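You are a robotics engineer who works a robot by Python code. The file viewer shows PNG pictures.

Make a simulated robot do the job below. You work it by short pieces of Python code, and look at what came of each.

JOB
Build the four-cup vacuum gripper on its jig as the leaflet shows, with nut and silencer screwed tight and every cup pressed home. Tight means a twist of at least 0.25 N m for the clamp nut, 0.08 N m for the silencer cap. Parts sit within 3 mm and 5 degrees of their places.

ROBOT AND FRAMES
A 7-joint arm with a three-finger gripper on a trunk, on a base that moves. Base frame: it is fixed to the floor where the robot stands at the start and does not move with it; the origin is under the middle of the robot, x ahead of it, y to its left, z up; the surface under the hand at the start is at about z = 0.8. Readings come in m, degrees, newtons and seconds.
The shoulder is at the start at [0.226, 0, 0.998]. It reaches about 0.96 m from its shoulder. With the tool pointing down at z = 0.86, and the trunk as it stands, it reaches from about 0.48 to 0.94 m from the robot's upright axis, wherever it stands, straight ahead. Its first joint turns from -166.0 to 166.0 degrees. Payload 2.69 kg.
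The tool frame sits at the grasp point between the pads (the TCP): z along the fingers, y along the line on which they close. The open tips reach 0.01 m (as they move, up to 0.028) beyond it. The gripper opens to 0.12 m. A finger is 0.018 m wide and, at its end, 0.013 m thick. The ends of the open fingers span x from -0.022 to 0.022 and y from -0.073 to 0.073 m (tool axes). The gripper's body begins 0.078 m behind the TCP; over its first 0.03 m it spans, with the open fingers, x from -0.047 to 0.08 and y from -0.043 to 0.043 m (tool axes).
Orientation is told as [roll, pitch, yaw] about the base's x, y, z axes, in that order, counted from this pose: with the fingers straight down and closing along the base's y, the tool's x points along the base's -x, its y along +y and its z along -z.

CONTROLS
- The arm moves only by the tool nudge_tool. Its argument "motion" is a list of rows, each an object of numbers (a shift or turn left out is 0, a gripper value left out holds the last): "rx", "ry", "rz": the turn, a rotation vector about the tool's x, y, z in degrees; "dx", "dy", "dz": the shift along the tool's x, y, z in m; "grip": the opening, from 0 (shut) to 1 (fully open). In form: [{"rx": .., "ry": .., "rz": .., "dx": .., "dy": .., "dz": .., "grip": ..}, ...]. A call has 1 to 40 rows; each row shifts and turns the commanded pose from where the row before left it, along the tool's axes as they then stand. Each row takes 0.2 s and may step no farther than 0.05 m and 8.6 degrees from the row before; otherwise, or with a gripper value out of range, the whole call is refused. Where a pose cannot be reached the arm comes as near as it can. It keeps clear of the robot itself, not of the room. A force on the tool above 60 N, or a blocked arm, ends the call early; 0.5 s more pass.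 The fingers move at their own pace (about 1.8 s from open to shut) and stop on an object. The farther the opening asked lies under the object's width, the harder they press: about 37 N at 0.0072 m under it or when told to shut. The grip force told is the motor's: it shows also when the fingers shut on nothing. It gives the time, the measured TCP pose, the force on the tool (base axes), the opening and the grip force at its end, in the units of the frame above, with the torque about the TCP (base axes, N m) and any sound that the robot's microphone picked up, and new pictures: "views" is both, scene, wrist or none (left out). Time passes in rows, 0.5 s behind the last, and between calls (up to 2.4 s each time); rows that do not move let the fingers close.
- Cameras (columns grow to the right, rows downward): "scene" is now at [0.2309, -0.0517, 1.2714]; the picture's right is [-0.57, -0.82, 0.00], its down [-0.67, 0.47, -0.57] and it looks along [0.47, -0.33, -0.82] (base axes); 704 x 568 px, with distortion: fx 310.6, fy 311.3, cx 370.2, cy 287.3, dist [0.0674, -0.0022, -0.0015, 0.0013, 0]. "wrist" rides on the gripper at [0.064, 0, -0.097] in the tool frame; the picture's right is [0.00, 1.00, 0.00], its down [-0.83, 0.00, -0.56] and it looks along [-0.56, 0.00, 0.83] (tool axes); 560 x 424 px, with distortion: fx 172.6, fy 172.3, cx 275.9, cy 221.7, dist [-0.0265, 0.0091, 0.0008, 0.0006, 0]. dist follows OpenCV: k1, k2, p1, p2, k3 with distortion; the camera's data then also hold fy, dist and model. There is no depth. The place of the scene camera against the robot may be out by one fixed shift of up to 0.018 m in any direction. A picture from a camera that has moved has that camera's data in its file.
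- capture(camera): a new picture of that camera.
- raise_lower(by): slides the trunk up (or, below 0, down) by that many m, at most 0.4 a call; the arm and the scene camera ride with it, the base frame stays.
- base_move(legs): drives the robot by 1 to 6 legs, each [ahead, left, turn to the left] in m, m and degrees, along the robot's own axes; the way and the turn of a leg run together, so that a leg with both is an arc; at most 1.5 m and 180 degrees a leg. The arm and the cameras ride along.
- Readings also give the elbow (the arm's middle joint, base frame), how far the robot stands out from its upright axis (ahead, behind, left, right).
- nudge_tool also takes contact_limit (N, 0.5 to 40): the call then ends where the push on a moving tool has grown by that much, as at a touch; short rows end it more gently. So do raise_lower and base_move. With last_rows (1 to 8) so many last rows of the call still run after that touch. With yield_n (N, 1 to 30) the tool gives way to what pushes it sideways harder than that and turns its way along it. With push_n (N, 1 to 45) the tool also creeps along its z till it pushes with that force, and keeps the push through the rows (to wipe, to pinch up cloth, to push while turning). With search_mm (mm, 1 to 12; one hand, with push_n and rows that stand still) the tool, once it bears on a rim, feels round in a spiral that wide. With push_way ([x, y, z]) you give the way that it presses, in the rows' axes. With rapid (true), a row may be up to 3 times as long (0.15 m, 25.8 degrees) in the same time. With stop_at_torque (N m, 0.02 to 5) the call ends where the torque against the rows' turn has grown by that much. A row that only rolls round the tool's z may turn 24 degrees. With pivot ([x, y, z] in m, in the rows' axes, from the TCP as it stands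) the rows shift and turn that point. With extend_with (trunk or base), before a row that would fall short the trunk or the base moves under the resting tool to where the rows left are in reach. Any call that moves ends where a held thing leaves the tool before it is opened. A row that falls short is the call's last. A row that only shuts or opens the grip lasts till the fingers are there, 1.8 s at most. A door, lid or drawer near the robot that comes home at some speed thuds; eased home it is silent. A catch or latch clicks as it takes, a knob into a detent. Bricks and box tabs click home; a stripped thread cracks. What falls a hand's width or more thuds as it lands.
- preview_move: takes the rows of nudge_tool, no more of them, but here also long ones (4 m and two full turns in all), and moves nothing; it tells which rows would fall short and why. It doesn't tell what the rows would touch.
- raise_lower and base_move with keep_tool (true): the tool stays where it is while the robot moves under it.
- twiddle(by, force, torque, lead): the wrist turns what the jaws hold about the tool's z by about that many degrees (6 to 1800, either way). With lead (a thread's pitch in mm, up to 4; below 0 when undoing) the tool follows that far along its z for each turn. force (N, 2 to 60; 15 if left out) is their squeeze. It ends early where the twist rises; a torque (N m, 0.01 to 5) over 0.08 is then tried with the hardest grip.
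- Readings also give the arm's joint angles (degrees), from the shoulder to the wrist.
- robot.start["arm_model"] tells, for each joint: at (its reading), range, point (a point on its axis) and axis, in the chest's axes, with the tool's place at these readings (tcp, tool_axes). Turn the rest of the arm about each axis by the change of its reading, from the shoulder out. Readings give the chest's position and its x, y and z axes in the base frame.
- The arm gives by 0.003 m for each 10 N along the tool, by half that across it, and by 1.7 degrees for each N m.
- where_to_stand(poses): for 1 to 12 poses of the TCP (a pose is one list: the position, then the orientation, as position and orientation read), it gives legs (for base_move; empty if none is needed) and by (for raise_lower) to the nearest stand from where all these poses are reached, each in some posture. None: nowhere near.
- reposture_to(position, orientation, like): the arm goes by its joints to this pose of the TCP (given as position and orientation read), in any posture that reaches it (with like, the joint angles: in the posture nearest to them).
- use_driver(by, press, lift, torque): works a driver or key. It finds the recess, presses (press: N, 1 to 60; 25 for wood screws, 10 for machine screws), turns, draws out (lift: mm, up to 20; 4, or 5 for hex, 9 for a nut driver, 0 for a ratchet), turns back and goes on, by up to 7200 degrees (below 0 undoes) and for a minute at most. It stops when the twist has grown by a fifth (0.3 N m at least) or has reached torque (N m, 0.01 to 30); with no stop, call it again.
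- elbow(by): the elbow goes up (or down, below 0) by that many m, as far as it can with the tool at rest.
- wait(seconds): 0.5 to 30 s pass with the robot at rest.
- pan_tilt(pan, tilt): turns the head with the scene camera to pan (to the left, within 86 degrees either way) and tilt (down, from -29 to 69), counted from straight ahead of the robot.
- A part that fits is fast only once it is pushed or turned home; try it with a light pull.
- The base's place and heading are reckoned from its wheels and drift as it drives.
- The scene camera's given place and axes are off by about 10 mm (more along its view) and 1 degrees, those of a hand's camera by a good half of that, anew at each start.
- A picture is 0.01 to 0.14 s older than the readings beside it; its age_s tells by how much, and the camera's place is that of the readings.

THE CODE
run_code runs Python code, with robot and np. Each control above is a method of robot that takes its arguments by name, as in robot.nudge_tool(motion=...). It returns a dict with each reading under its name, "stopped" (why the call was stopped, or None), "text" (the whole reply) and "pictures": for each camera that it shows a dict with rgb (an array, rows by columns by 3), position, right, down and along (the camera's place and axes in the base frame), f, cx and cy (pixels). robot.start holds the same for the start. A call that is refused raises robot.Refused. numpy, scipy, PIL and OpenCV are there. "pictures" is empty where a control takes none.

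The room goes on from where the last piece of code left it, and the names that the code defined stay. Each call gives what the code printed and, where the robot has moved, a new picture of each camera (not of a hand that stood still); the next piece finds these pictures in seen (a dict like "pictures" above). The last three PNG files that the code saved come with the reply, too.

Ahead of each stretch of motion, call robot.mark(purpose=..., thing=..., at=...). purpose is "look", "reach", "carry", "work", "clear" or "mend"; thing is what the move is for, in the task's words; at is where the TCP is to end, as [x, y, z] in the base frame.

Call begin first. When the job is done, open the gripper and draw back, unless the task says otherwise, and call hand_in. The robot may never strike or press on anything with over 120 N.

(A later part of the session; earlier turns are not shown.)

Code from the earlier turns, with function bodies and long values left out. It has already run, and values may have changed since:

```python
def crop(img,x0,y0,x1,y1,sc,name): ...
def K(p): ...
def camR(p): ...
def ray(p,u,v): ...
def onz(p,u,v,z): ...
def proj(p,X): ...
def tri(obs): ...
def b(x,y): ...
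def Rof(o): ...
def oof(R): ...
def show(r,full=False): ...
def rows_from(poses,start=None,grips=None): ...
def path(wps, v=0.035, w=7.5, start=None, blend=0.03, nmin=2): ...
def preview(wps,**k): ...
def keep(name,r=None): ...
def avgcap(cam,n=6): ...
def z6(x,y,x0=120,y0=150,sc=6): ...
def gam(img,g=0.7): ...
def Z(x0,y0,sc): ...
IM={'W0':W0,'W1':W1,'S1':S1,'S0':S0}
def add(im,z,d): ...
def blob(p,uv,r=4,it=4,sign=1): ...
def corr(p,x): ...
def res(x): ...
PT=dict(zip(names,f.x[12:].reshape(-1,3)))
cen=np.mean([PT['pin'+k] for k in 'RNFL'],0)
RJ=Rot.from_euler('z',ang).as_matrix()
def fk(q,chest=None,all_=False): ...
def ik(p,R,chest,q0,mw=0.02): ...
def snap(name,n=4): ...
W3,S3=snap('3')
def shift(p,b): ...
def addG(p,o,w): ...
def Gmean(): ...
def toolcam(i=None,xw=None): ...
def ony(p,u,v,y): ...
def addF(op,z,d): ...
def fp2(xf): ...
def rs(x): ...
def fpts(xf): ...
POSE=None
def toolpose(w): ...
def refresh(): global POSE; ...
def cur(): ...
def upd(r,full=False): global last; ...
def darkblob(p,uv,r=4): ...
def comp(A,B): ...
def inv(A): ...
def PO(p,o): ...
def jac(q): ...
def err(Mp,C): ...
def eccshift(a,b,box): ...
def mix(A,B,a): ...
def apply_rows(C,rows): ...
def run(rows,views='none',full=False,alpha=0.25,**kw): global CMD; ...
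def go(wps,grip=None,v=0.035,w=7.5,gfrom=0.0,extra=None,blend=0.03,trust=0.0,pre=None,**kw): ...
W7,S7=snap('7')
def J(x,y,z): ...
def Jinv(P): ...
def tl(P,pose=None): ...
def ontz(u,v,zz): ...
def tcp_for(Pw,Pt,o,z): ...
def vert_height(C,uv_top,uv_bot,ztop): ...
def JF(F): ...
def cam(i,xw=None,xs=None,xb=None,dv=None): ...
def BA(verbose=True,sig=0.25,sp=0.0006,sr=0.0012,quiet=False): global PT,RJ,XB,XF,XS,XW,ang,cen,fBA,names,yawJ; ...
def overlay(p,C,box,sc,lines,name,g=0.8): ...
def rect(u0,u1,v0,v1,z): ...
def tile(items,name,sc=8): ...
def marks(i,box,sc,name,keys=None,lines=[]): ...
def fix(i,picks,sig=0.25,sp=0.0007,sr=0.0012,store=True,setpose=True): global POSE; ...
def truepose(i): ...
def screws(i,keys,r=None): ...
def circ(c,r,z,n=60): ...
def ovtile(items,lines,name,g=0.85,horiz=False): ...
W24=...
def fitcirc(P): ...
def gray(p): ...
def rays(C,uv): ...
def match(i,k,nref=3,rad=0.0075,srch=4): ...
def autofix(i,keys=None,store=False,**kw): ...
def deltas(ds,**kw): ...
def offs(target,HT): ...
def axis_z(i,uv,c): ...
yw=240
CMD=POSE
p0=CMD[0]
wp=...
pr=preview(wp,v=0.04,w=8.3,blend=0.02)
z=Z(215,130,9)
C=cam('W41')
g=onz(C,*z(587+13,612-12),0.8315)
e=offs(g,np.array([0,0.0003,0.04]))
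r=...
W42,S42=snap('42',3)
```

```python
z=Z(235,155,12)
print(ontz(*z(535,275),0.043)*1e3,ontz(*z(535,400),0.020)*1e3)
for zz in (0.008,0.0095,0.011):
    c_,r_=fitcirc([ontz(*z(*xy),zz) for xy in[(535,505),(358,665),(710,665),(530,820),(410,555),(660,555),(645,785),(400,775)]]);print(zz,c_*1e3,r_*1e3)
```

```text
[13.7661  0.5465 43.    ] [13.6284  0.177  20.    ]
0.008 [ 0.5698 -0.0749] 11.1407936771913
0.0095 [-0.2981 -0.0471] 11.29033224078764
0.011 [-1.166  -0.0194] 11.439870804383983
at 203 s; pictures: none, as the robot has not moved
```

```python
HT=np.array([0.0001,0.0002,0.043]);yw=208
t=tcp_for(PT['port'],HT,yw,0.922)
CMD=mix(CMD,POSE,0.3);p0=CMD[0]
wp=[([p0[0]-0.002,p0[1],0.862],240),(J(-345,220,0.905),233),(J(-220,50,0.94),220),(J(-70,-48,0.942),209),(t,yw)]
pr=preview(wp,v=0.04,blend=0.02)
if 'every row is in reach' in pr['text']:
    robot.mark(purpose='carry',thing='silencer cap',at=[float(t[0]),float(t[1]),0.896])
    r=go(wp,v=0.04,blend=0.02,extra=[{}])
    W43,S43=snap('43',3);autofix('W43')
    print(Jinv(POSE[0]+POSE[1]@HT),oof(POSE[1]),Jinv(CMD[0]+CMD[1]@HT),Jinv(PT['port']))
    marks('W43',(140,20,440,280),5,'a.png',keys=['Fb','Lb','Rb','Nb','sFL','sFR','sNL','sNR','port'])
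```

```text
every row is in reach
t 207.0 F [0.5, -0.3, -0.3] T [0.01, -0.03, -0.03] open 0.0259 gf 36.7 stop None q [-19.8, 112.5, 65.2, 139.7, 57.1, 87.5, -152.3]
    {"joints allow a turn about the tool's z of": [340.0, -20.0]}
   pose [ 0.4291 -0.1947  0.9218] [   0.02   -0.16 -151.78]
   meas-cmd [ 1.13 -0.83 -0.15 -0.09  0.13  0.22]
fix W43 [-0.83  0.72 -0.05] [ 0.   -0.   -0.05] res {'sFL': [-0.0, -0.1], 'sFR': [0.2, 0.1], 'sNL': [0.1, 0.1], 'cFL': [-0.1, 0.2], 'cNL': [-0.1, 0.0], 'Rb': [-0.2, -0.1]}
[-55.  -54.7 878.8] [   0.0205   -0.1587 -151.8255] [-55.  -54.6 879. ] [-55.  -54.9 853.1]
at 207 s; pictures: scene, wrist, a.png
```

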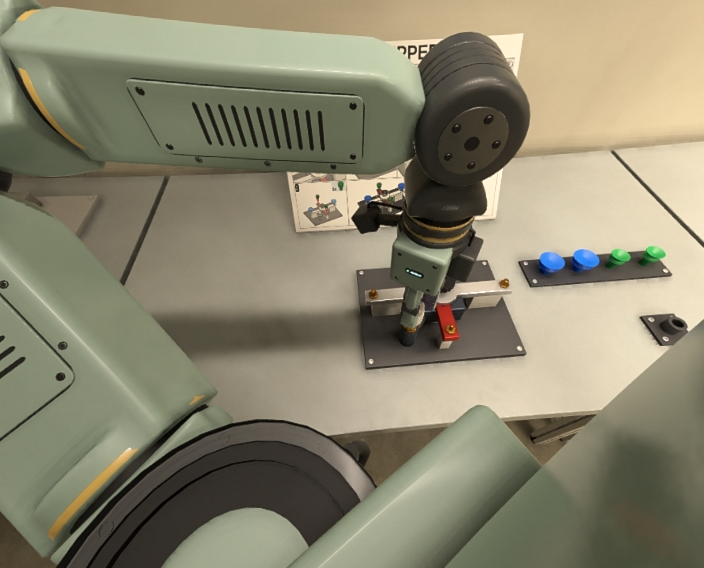

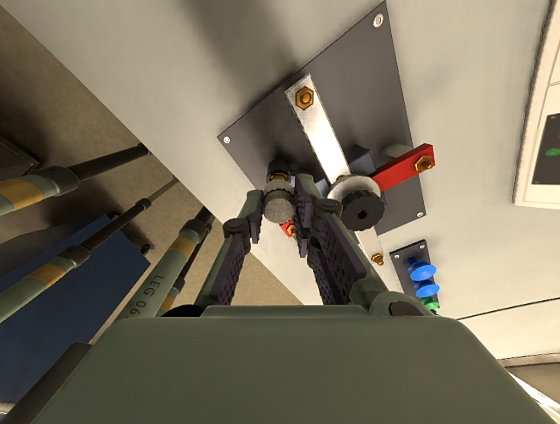

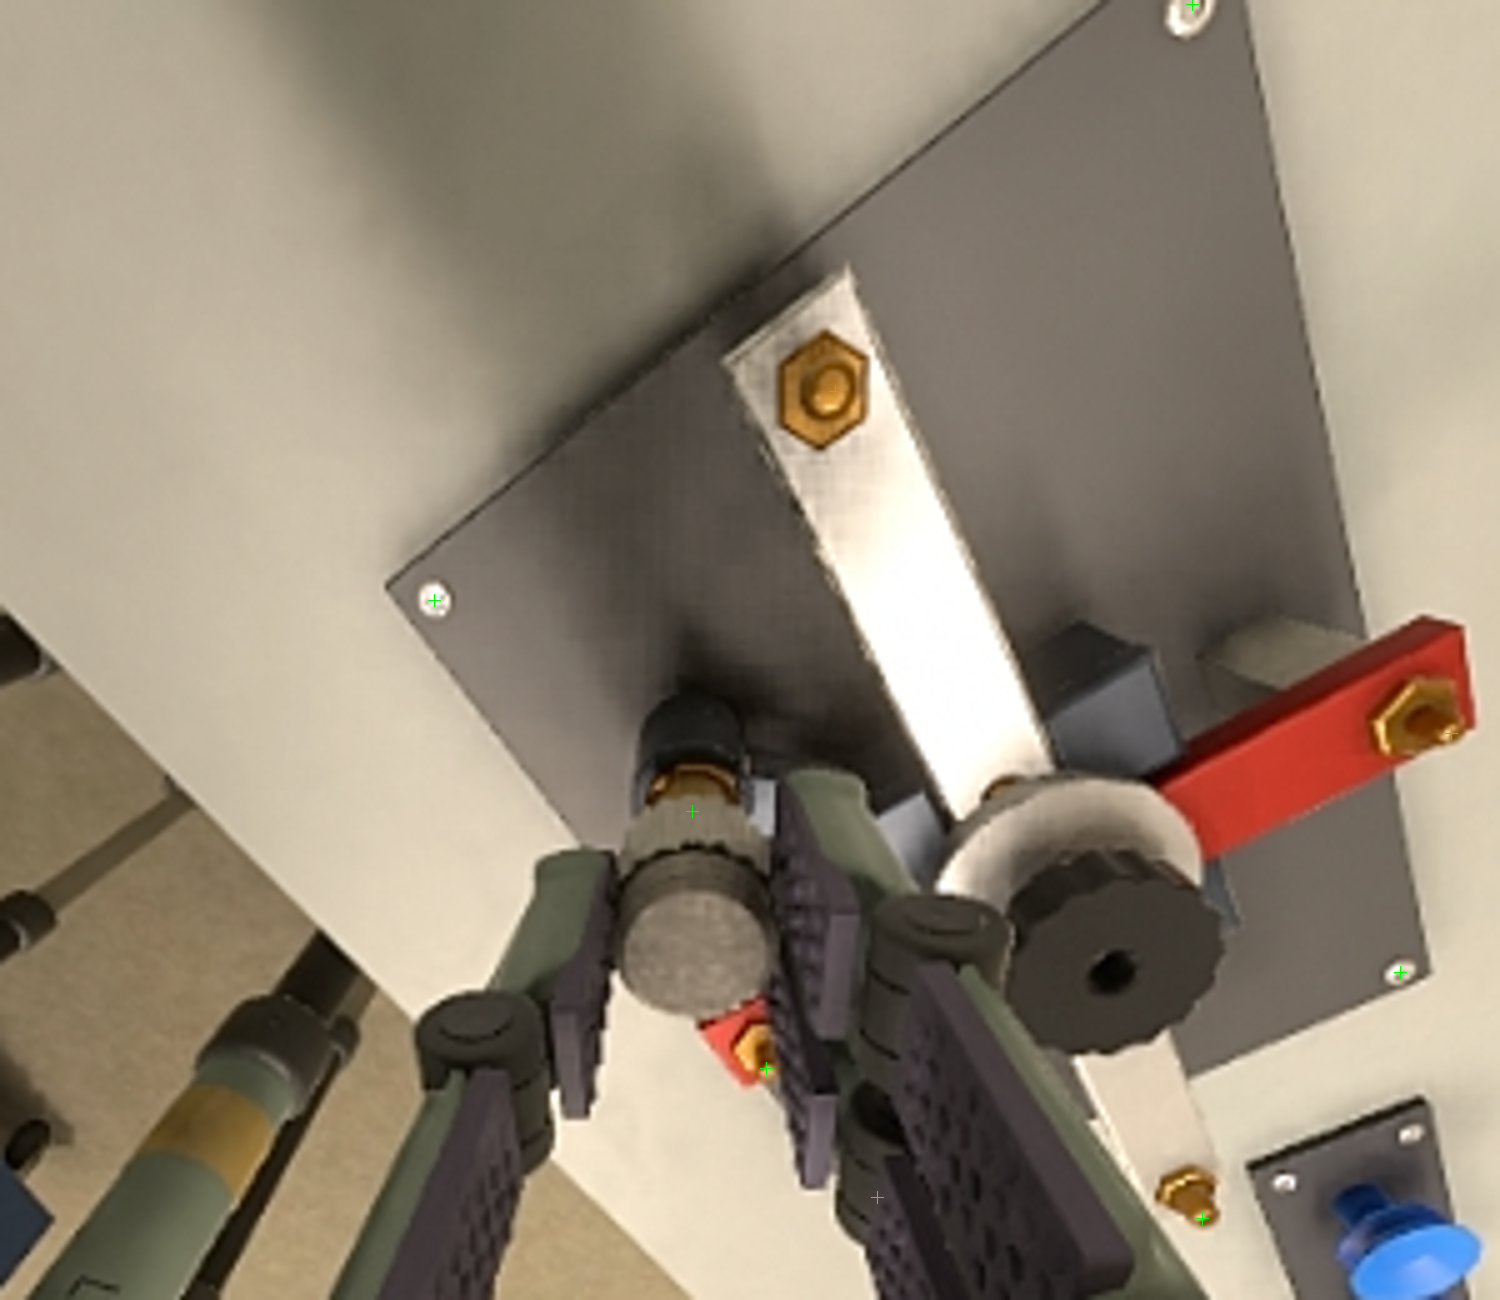

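```python
add('W43',Z(140,20,5),dict(Lb=(827,387)))
e=offs(PT['port'],HT)*0.8
r=deltas([e+[0,0,-0.003]]+[[0,0,-0.004]]*4+[[0,0,-0.002]]*8,contact_limit=4,extra=[])
W44,S44=snap('44',3);autofix('W44')
print(JF(r['ft_force']),Jinv(POSE[0]+POSE[1]@HT),POSE[0],oof(POSE[1]))
ovtile([('W44',(235,145,325,245),11)],[],'a.png',0.7)
ovtile([('S44',(375,275,455,355),12)],[],'b.png',0.8)
```

```text
t 209.4 F [0.4, 1.6, 0.3] T [0.04, -0.07, 0.02] open 0.0259 gf 35.6 stop stopped in row 10: the force on the tool changed by as much as was asked; the commanded pose now lies on the row's line, as far along as the tool got q [-19.7, 111.9, 69.1, 141.6, 60.5, 84.9, -152.9]
    {"joints allow a turn about the tool's z of": [340.0, -20.0], 'stopped in row 10': "the force on the tool changed by as much as was asked; the commanded pose now lies on the row's line, as far along as the tool got"}
   pose [ 0.43   -0.1943  0.8966] [   0.01   -0.08 -151.86]
fix W44 [-0.99 -0.95  0.62] [ 0.01  0.01 -0.04] res {'sFR': [0.0, -0.1], 'sNL': [-0.8, -0.2], 'cFL': [-0.1, 0.1], 'cNL': [0.1, -0.0], 'Lb': [0.2, 0.2]}
[-1.6 -0.4  0.3] [-54.4 -53.4 854.2] [ 0.429  -0.1952  0.8972] [  -0.0023   -0.0863 -151.9065]
at 209 s; pictures: scene, wrist, a.png, b.png
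```

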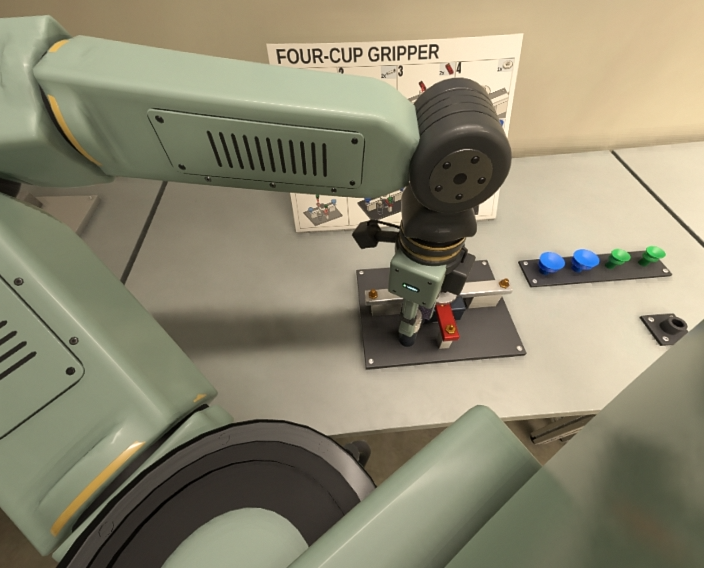

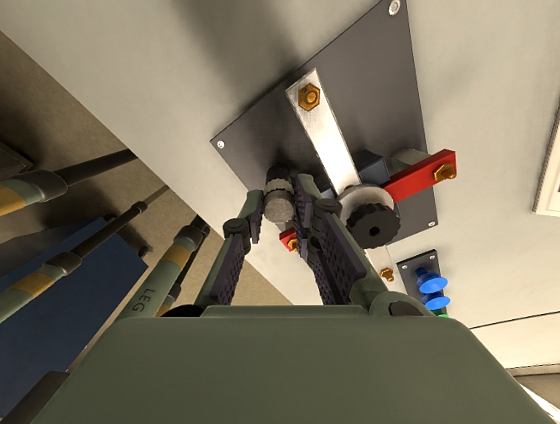

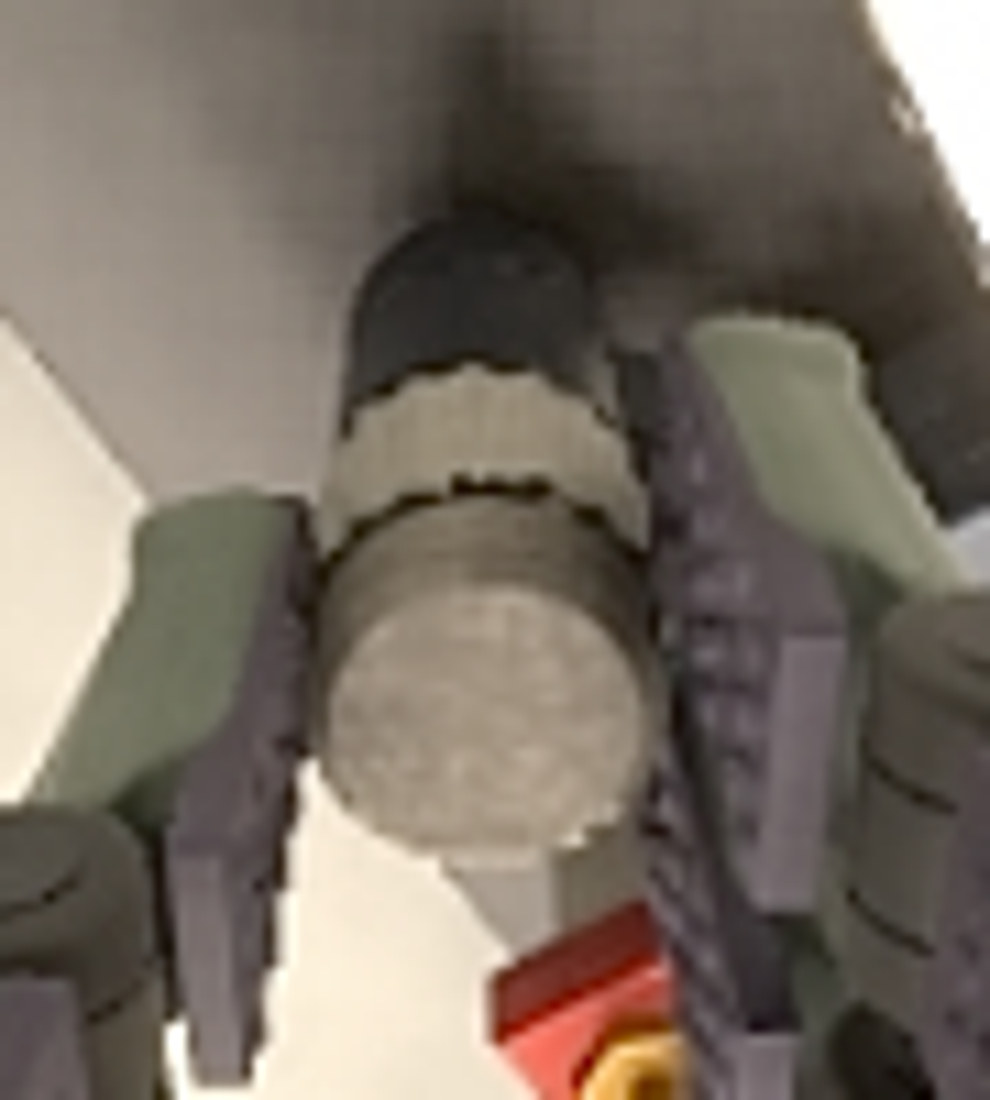

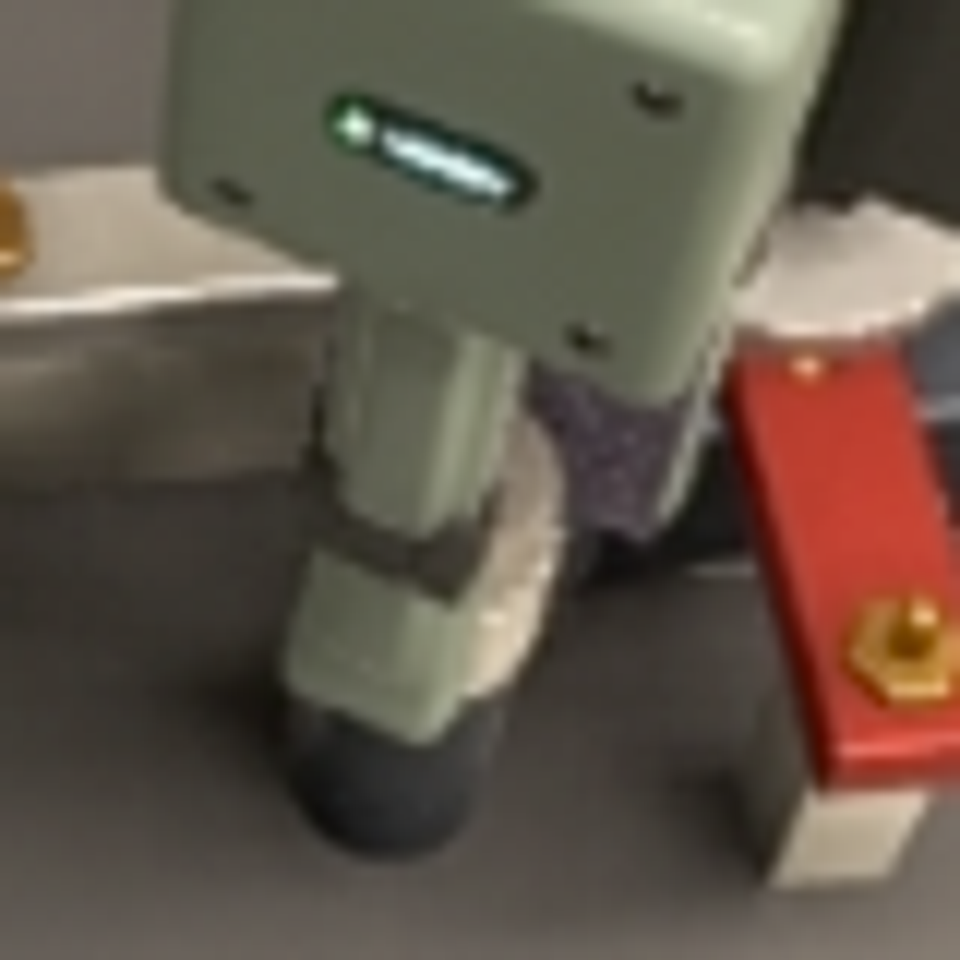

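```python
marks('W44',(200,0,470,300),5,'a.png',keys=['Fb','Lb','Rb','Nb','sFL','sFR','sNL','cFL','cNL'],lines=[(circ(PT['port'],.0128,.826),'red'),(circ(cen,.0195,.8922),'cyan')])
```

```text
at 209 s; pictures: a.png
```

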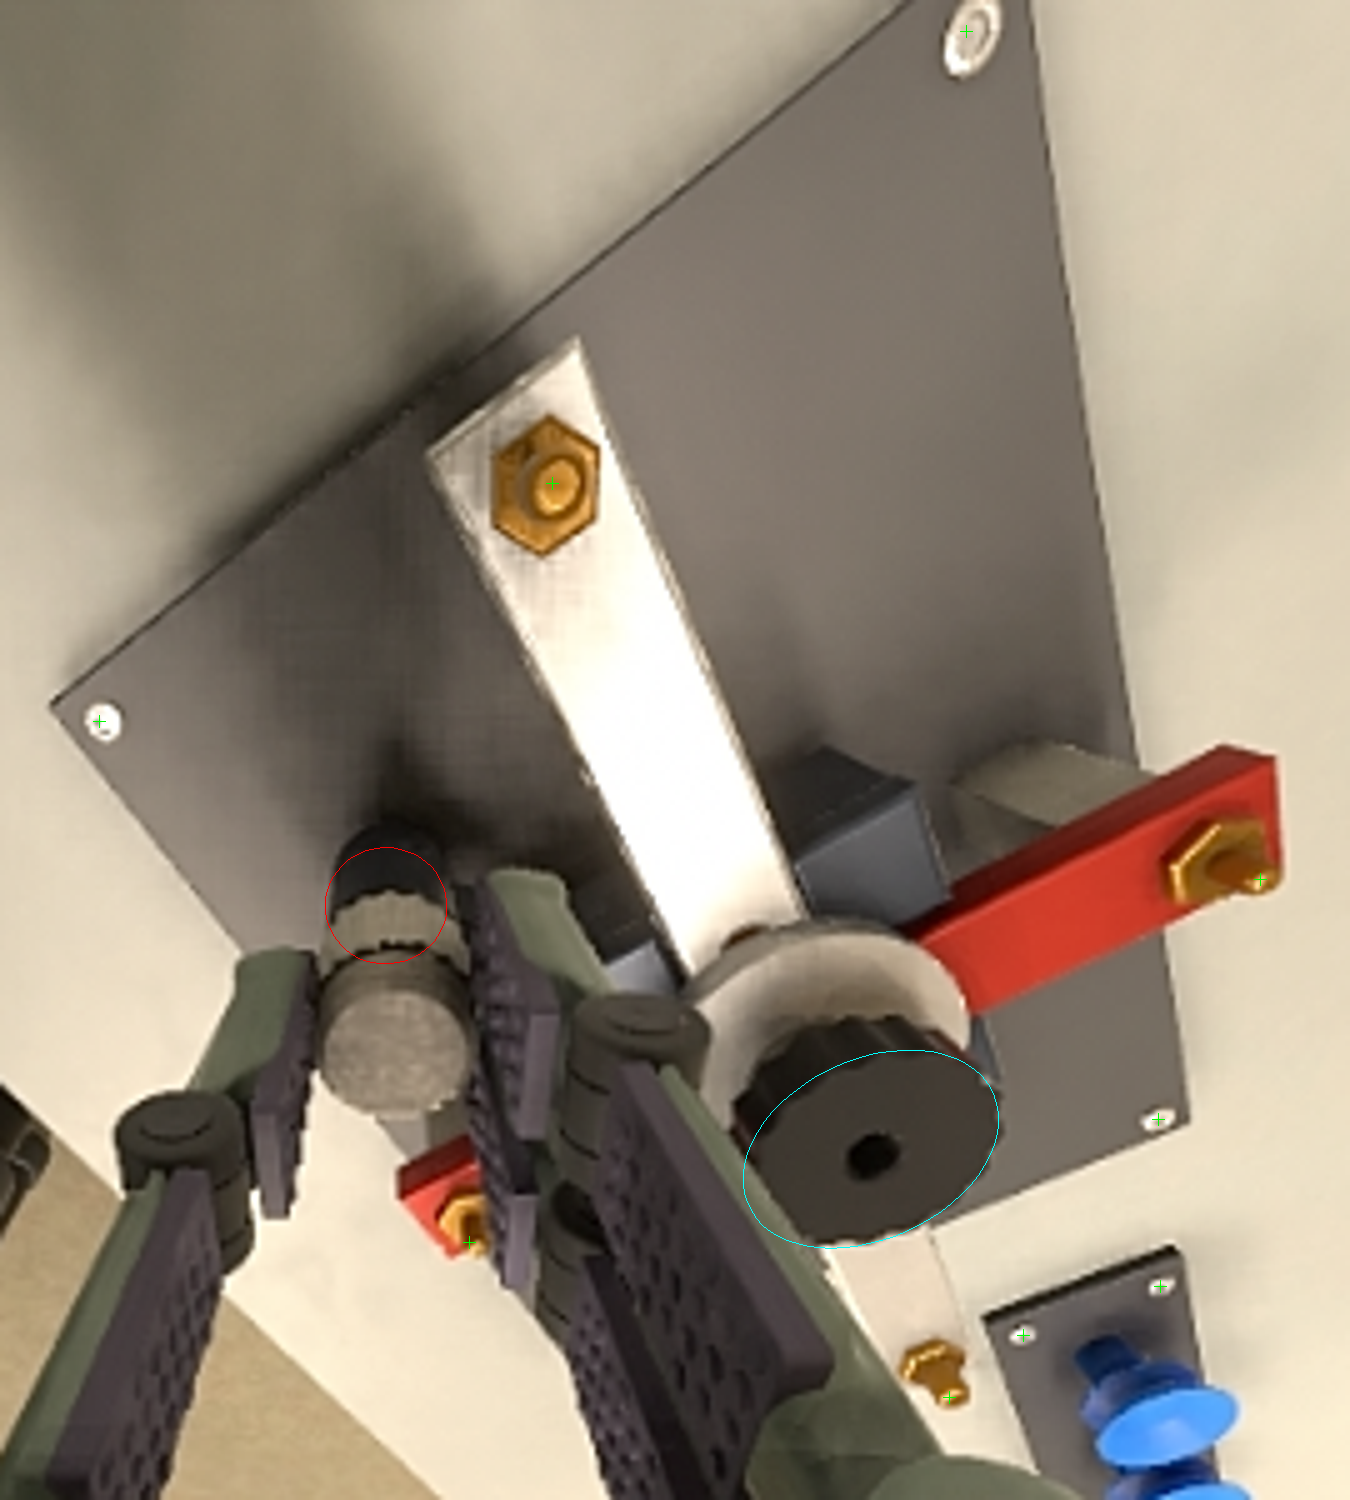

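```python
e=POSE[1].T@(RJ@np.array([-0.0004,-0.0006,0]))
robot.mark(purpose='work',thing='silencer cap',at=[float(PT['port'][0]),float(PT['port'][1]),0.892])
r=run([{'dx':float(e[0]),'dy':float(e[1]),'rz':5}]+[{'rz':15}]*13+[{'rz':12}]*7+[{'rz':6},{},{}],push_n=5,stop_at_torque=0.09,full=True)
W45,S45=snap('45',3);autofix('W45')
print(JF(r['ft_force']),Jinv(POSE[0]+POSE[1]@HT),POSE[0],oof(POSE[1]))
ovtile([('W45',(235,145,325,245),11)],[],'a.png',0.7)
ovtile([('S45',(375,275,455,355),12)],[],'b.png',0.8)
```

```text
clock: 214.4
position: [0.4271, -0.1949, 0.8963]
orientation: [0.0, -0.3, -81.8]
ft_force: [2.4, -2.5, 5.1]
mean force: [3.02, -2.45, 3.71]
ft_torque: [0.03, -0.01, -0.01]
opening: 0.0259
grip_force: 36.0
joint angles: [-4.6, 80.6, 58.6, 141.8, 70.5, 116.4, 122.7]
elbow: [0.6467, 0.0398, 0.9599]
joints allow a turn about the tool's z of: [50.0, -310.0]
trunk travel left (down, up): [-0.578, 0.035]
robot x, y, heading: [0.058, 0.0404, 0.1]
stands out: [0.656, 0.306, 0.306, 0.306]
chest position: [0.1852, 0.0395, 1.0015]
chest axes: [[1.0, -0.0002, 0.0001], [0.0002, 1.0, 0.0], [-0.0001, 0.0, 1.0]]
head pan, tilt: [-34.6, 55.0]
   pose [ 0.4298 -0.1926  0.8966] [ -0.02  -0.25 -81.77]
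fix W45 [-1.   -0.93 -0.35] [-0.01  0.01  0.01] res {'sFL': [-0.1, 0.2], 'sFR': [0.4, -0.0], 'sNL': [-0.2, -0.1], 'sNR': [0.1, -0.0]}
[1.  3.3 5.1] [-55.8 -54.4 853.3] [ 0.4288 -0.1936  0.8963] [ -0.0309  -0.2577 -81.7612]
at 214 s; pictures: scene, wrist, a.png, b.png
```

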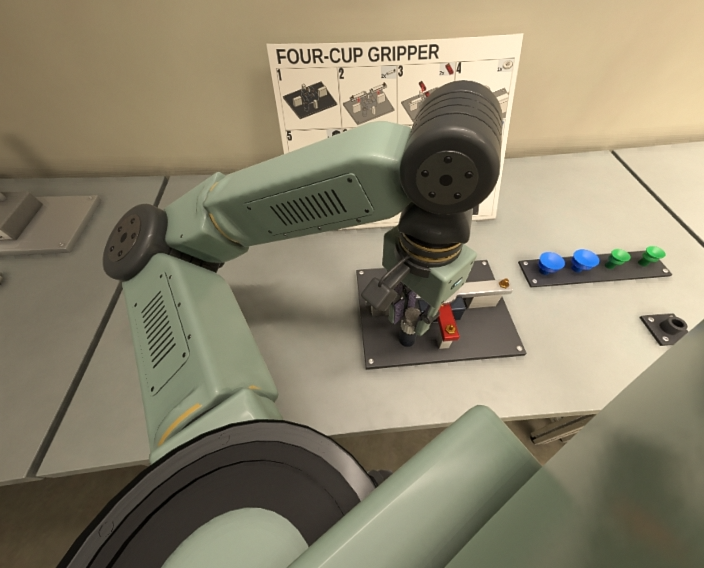

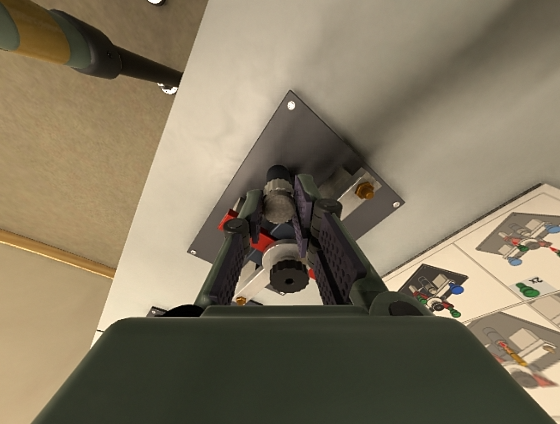

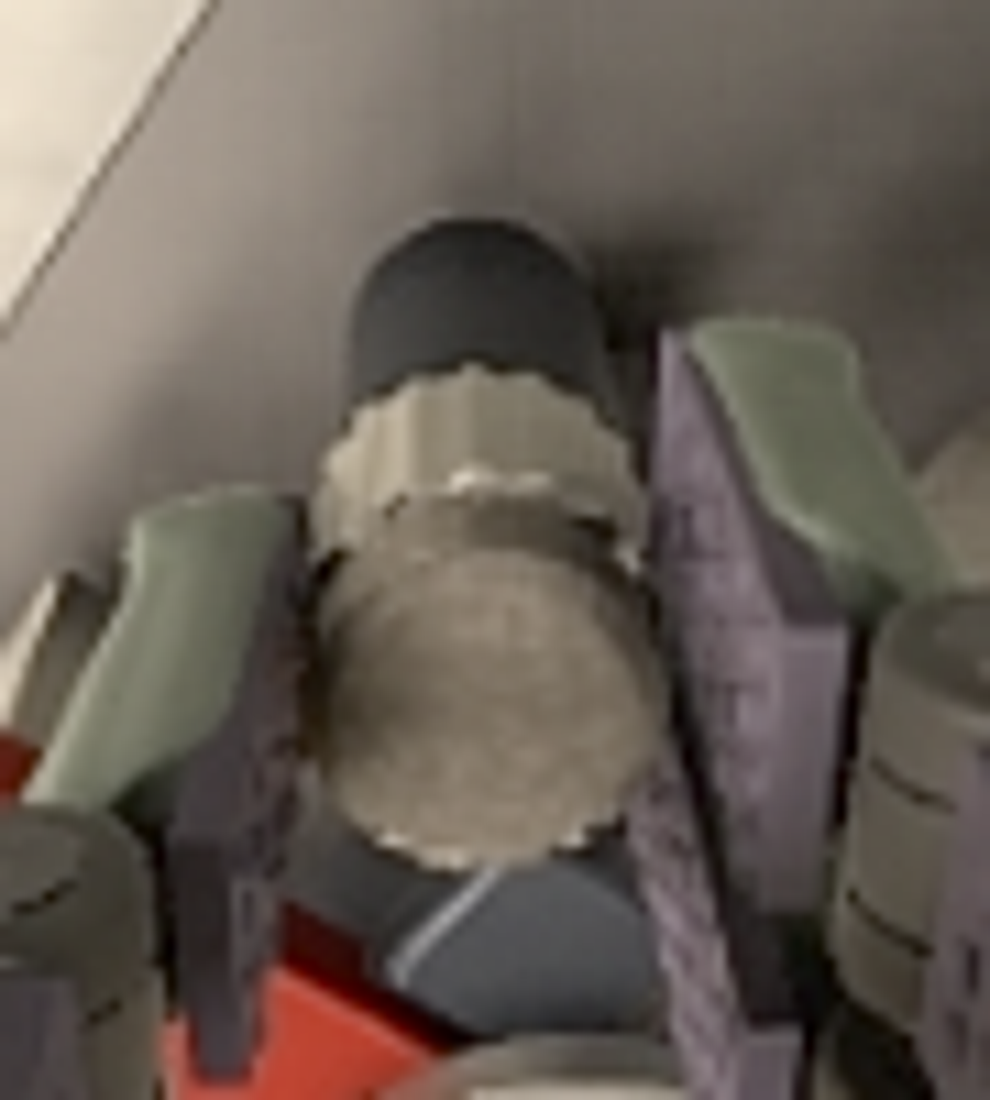

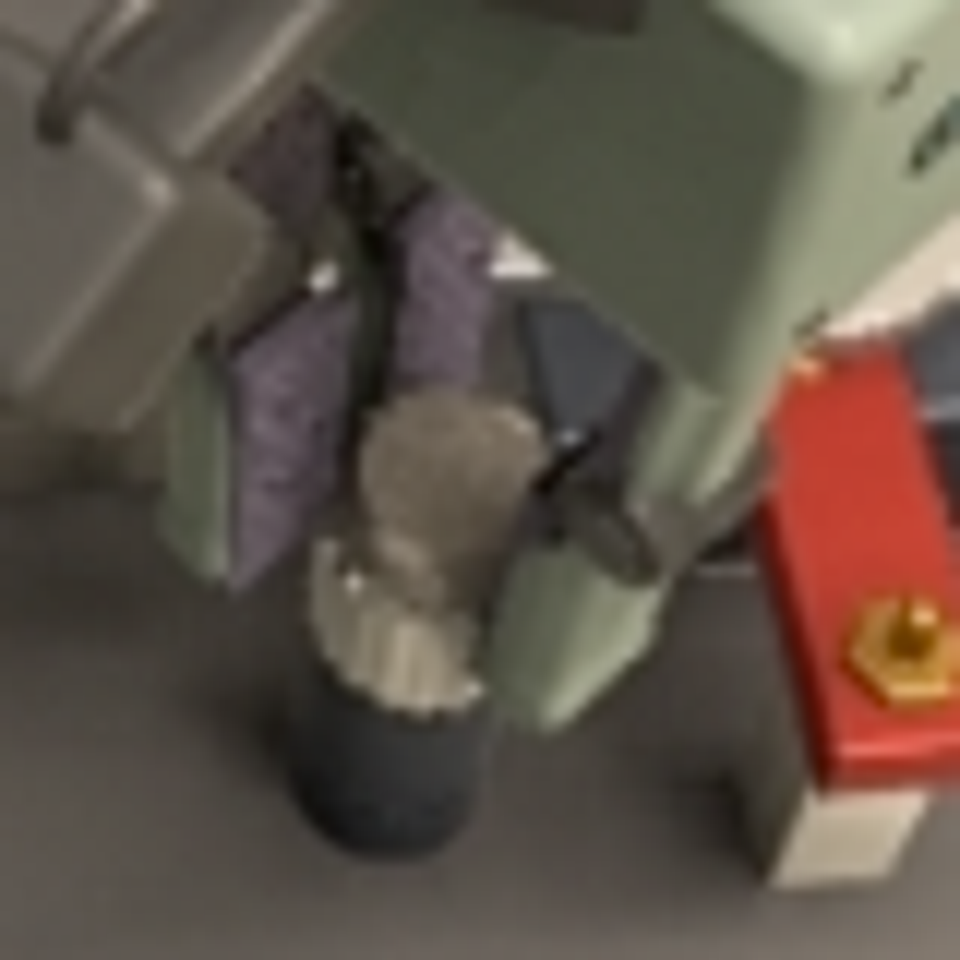

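```python
e=POSE[1].T@(np.array([3.0,-2.5,0])*0.00010)
r=run([{'dx':float(e[0]),'dy':float(e[1]),'dz':-0.0013},{'dz':-0.001},{},{},{}])
print(r['mean force'])
```

```text
t 215.5 F [3.0, -0.8, 0.4] T [-0.05, -0.13, 0.0] open 0.0259 gf 36.3 stop None q [-6.6, 83.2, 60.6, 142.2, 70.6, 113.0, 124.1]
    {'mean force': [3.07, -1.95, -0.21], "joints allow a turn about the tool's z of": [50.0, -310.0]}
   pose [ 0.4298 -0.1926  0.8967] [  0.05  -0.3  -81.8 ]
   meas-cmd [-0.31  0.27 -2.25 -0.04 -0.07 -0.02]
[3.07, -1.95, -0.21]
at 216 s; pictures: scene, wrist
```

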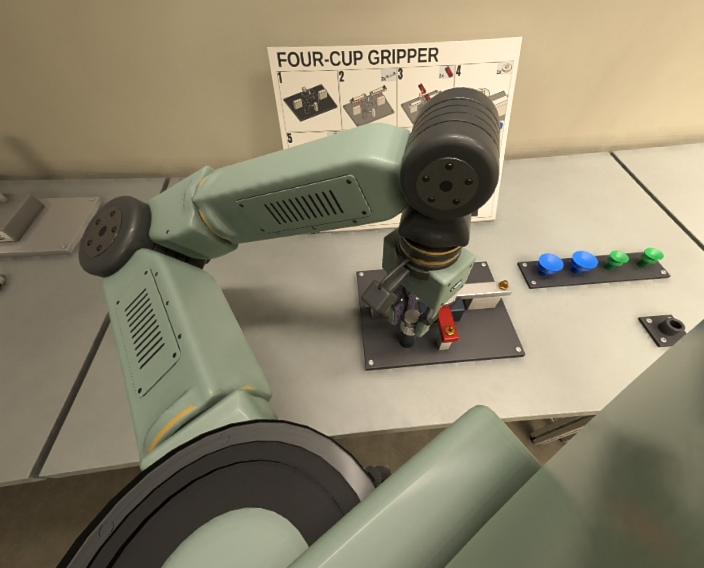

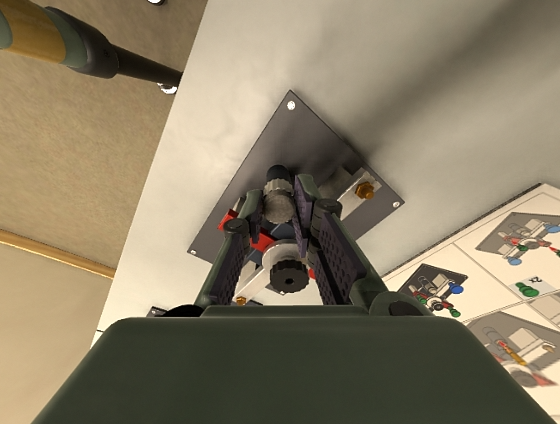

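```python
r=upd(robot.twiddle(by=1800,force=15,torque=0.13,lead=1.0),True);CMD=POSE
W46,S46=snap('46',3);autofix('W46');print(POSE[0],oof(POSE[1]))
c=PT['port']
ovtile([('W46',(235,145,325,245),11)],[(circ(c,.0113,.8868),'red')],'a.png',0.7)
ovtile([('S46',(375,275,455,355),12)],[(circ(c,.0113,.8868),'red')],'b.png',0.8)
```

```text
clock: 276.8
position: [0.4273, -0.1954, 0.8932]
orientation: [-0.4, 0.1, 82.2]
ft_force: [0.0, -0.7, 0.7]
mean force: [-0.03, -0.1, -0.18]
ft_torque: [-0.05, 0.0, -0.01]
opening: 0.0396
grip_force: 0.0
joint angles: [-21.1, 116.8, 71.7, 142.3, 60.0, 79.5, -25.1]
elbow: [0.5903, 0.1207, 1.1774]
trunk travel left (down, up): [-0.582, 0.031]
robot x, y, heading: [0.058, 0.0404, 0.1]
stands out: [0.613, 0.306, 0.306, 0.322]
chest position: [0.1842, 0.0396, 1.005]
chest axes: [[1.0, -0.0002, 0.0], [0.0002, 1.0, 0.0], [0.0, 0.0, 1.0]]
head pan, tilt: [-34.6, 55.0]
fingers rolled: 767.0
strokes: 7
stopped: the twist at the wrist rose to the torque asked for
   pose [ 0.4273 -0.1961  0.893 ] [-0.33  0.05 82.18]
fix W46 [0.79 0.29 0.15] [-0.02  0.    0.16] res {'sFL': [0.3, 0.1], 'sNL': [-0.1, 0.1], 'Lb': [0.4, -0.6], 'Fb': [-0.3, 0.1]}
[ 0.4279 -0.1959  0.8931] [-0.333   0.0745 82.3399]
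at 277 s; pictures: scene, wrist, a.png, b.png
```

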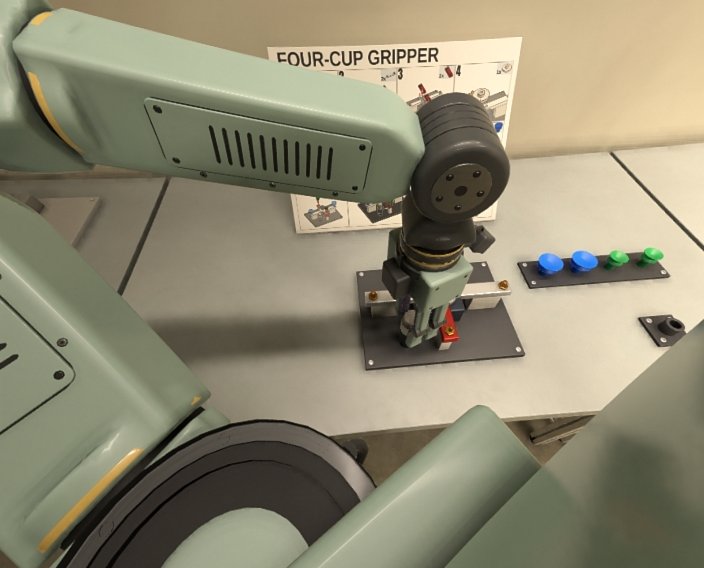

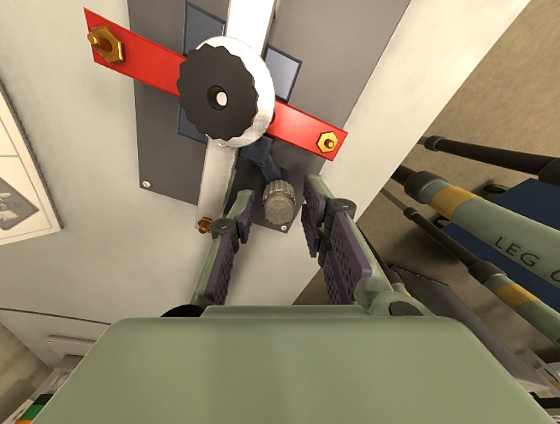

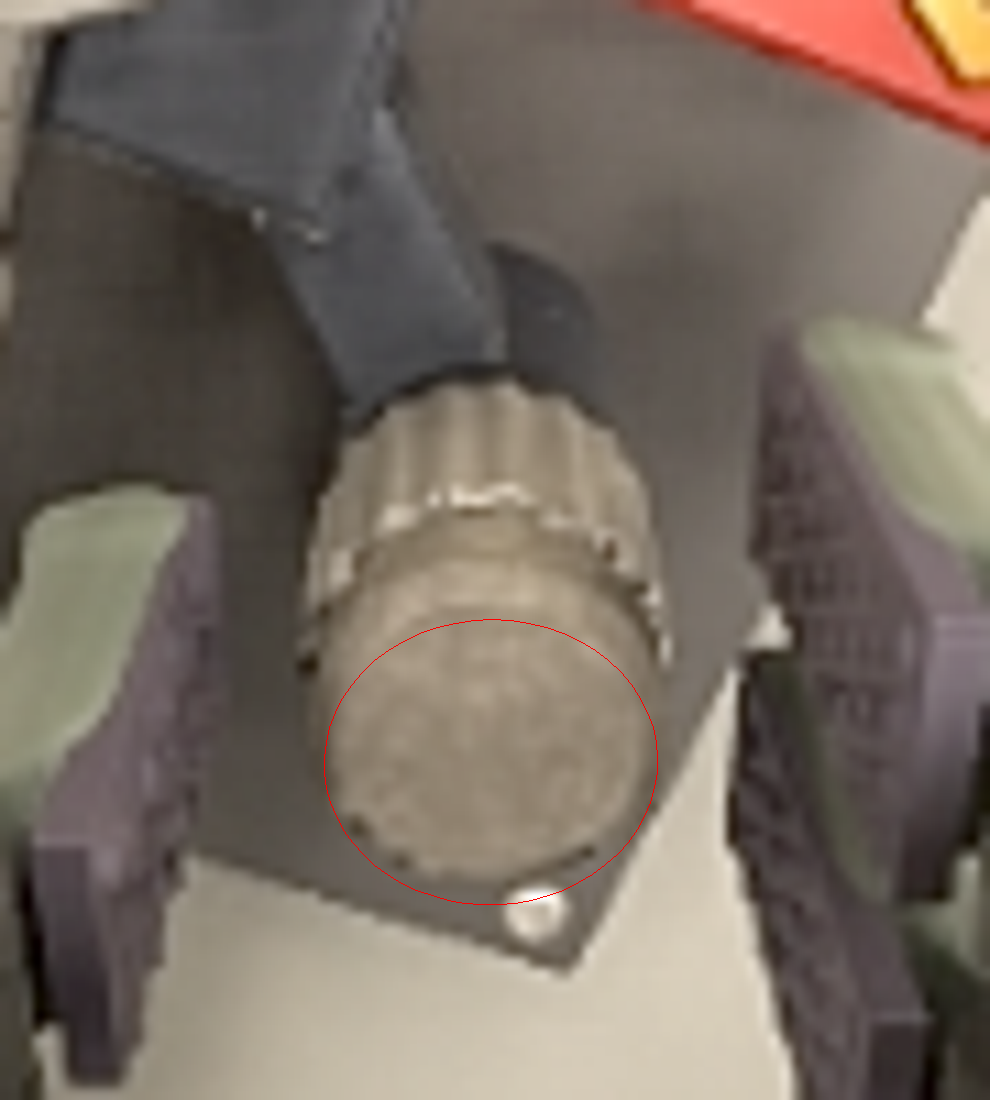

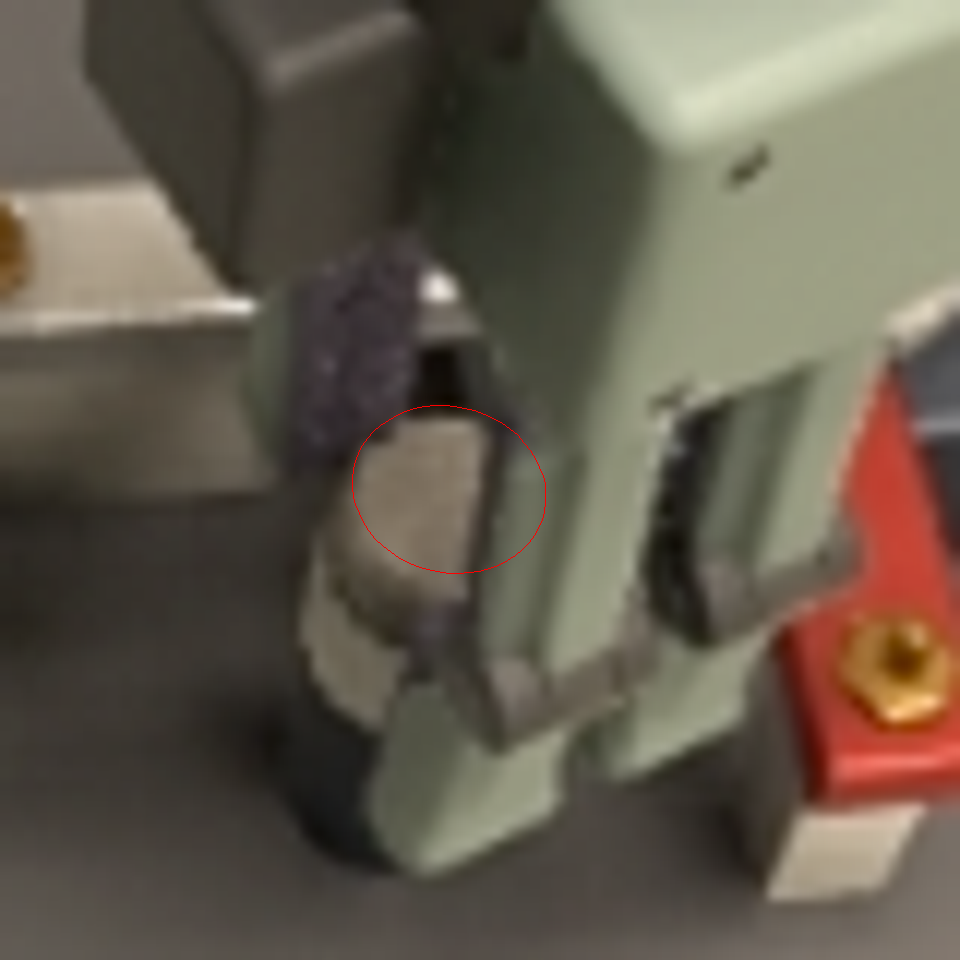

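```python
for k in IM:
    if k[0]!='W': continue
    C=cam(k)
    out=[]
    for n in ('b1','b2','g1','g2'):
        P=np.array(PT[n]); uv=proj(C,P[None])[0]; d=np.linalg.norm(P-np.array(C['position']))
        dirv=P-np.array(C['position']); el=np.degrees(np.arcsin(-dirv[2]/d))
        if 0<uv[0]<560 and 0<uv[1]<424 and dirv@np.array(C['along'])>0 and d<0.25: out.append(f"{n}:({uv[0]:.0f},{uv[1]:.0f}) d{d:.2f} el{el:.0f}")
    if out: print(k,out)
```

```text
W20 ['b1:(142,219) d0.18 el41', 'b2:(193,261) d0.19 el39', 'g1:(234,291) d0.22 el33']
W21 ['b1:(128,235) d0.17 el37', 'b2:(187,278) d0.18 el34', 'g1:(232,308) d0.21 el29']
W37 ['g1:(212,262) d0.24 el40', 'g2:(170,234) d0.23 el42']
W38 ['g1:(207,272) d0.23 el37', 'g2:(161,244) d0.22 el39']
at 277 s; pictures: none, as the robot has not moved
```

```python
crop(gam(IM['W21']['rgb'],0.8),85,200,285,350,6,'a.png')
crop(gam(IM['W20']['rgb'],0.8),100,185,300,335,6,'b.png')
crop(gam(IM['W38']['rgb'],0.8),130,210,330,360,6,'c.png')
```

```text
at 277 s; pictures: a.png, b.png, c.png
```

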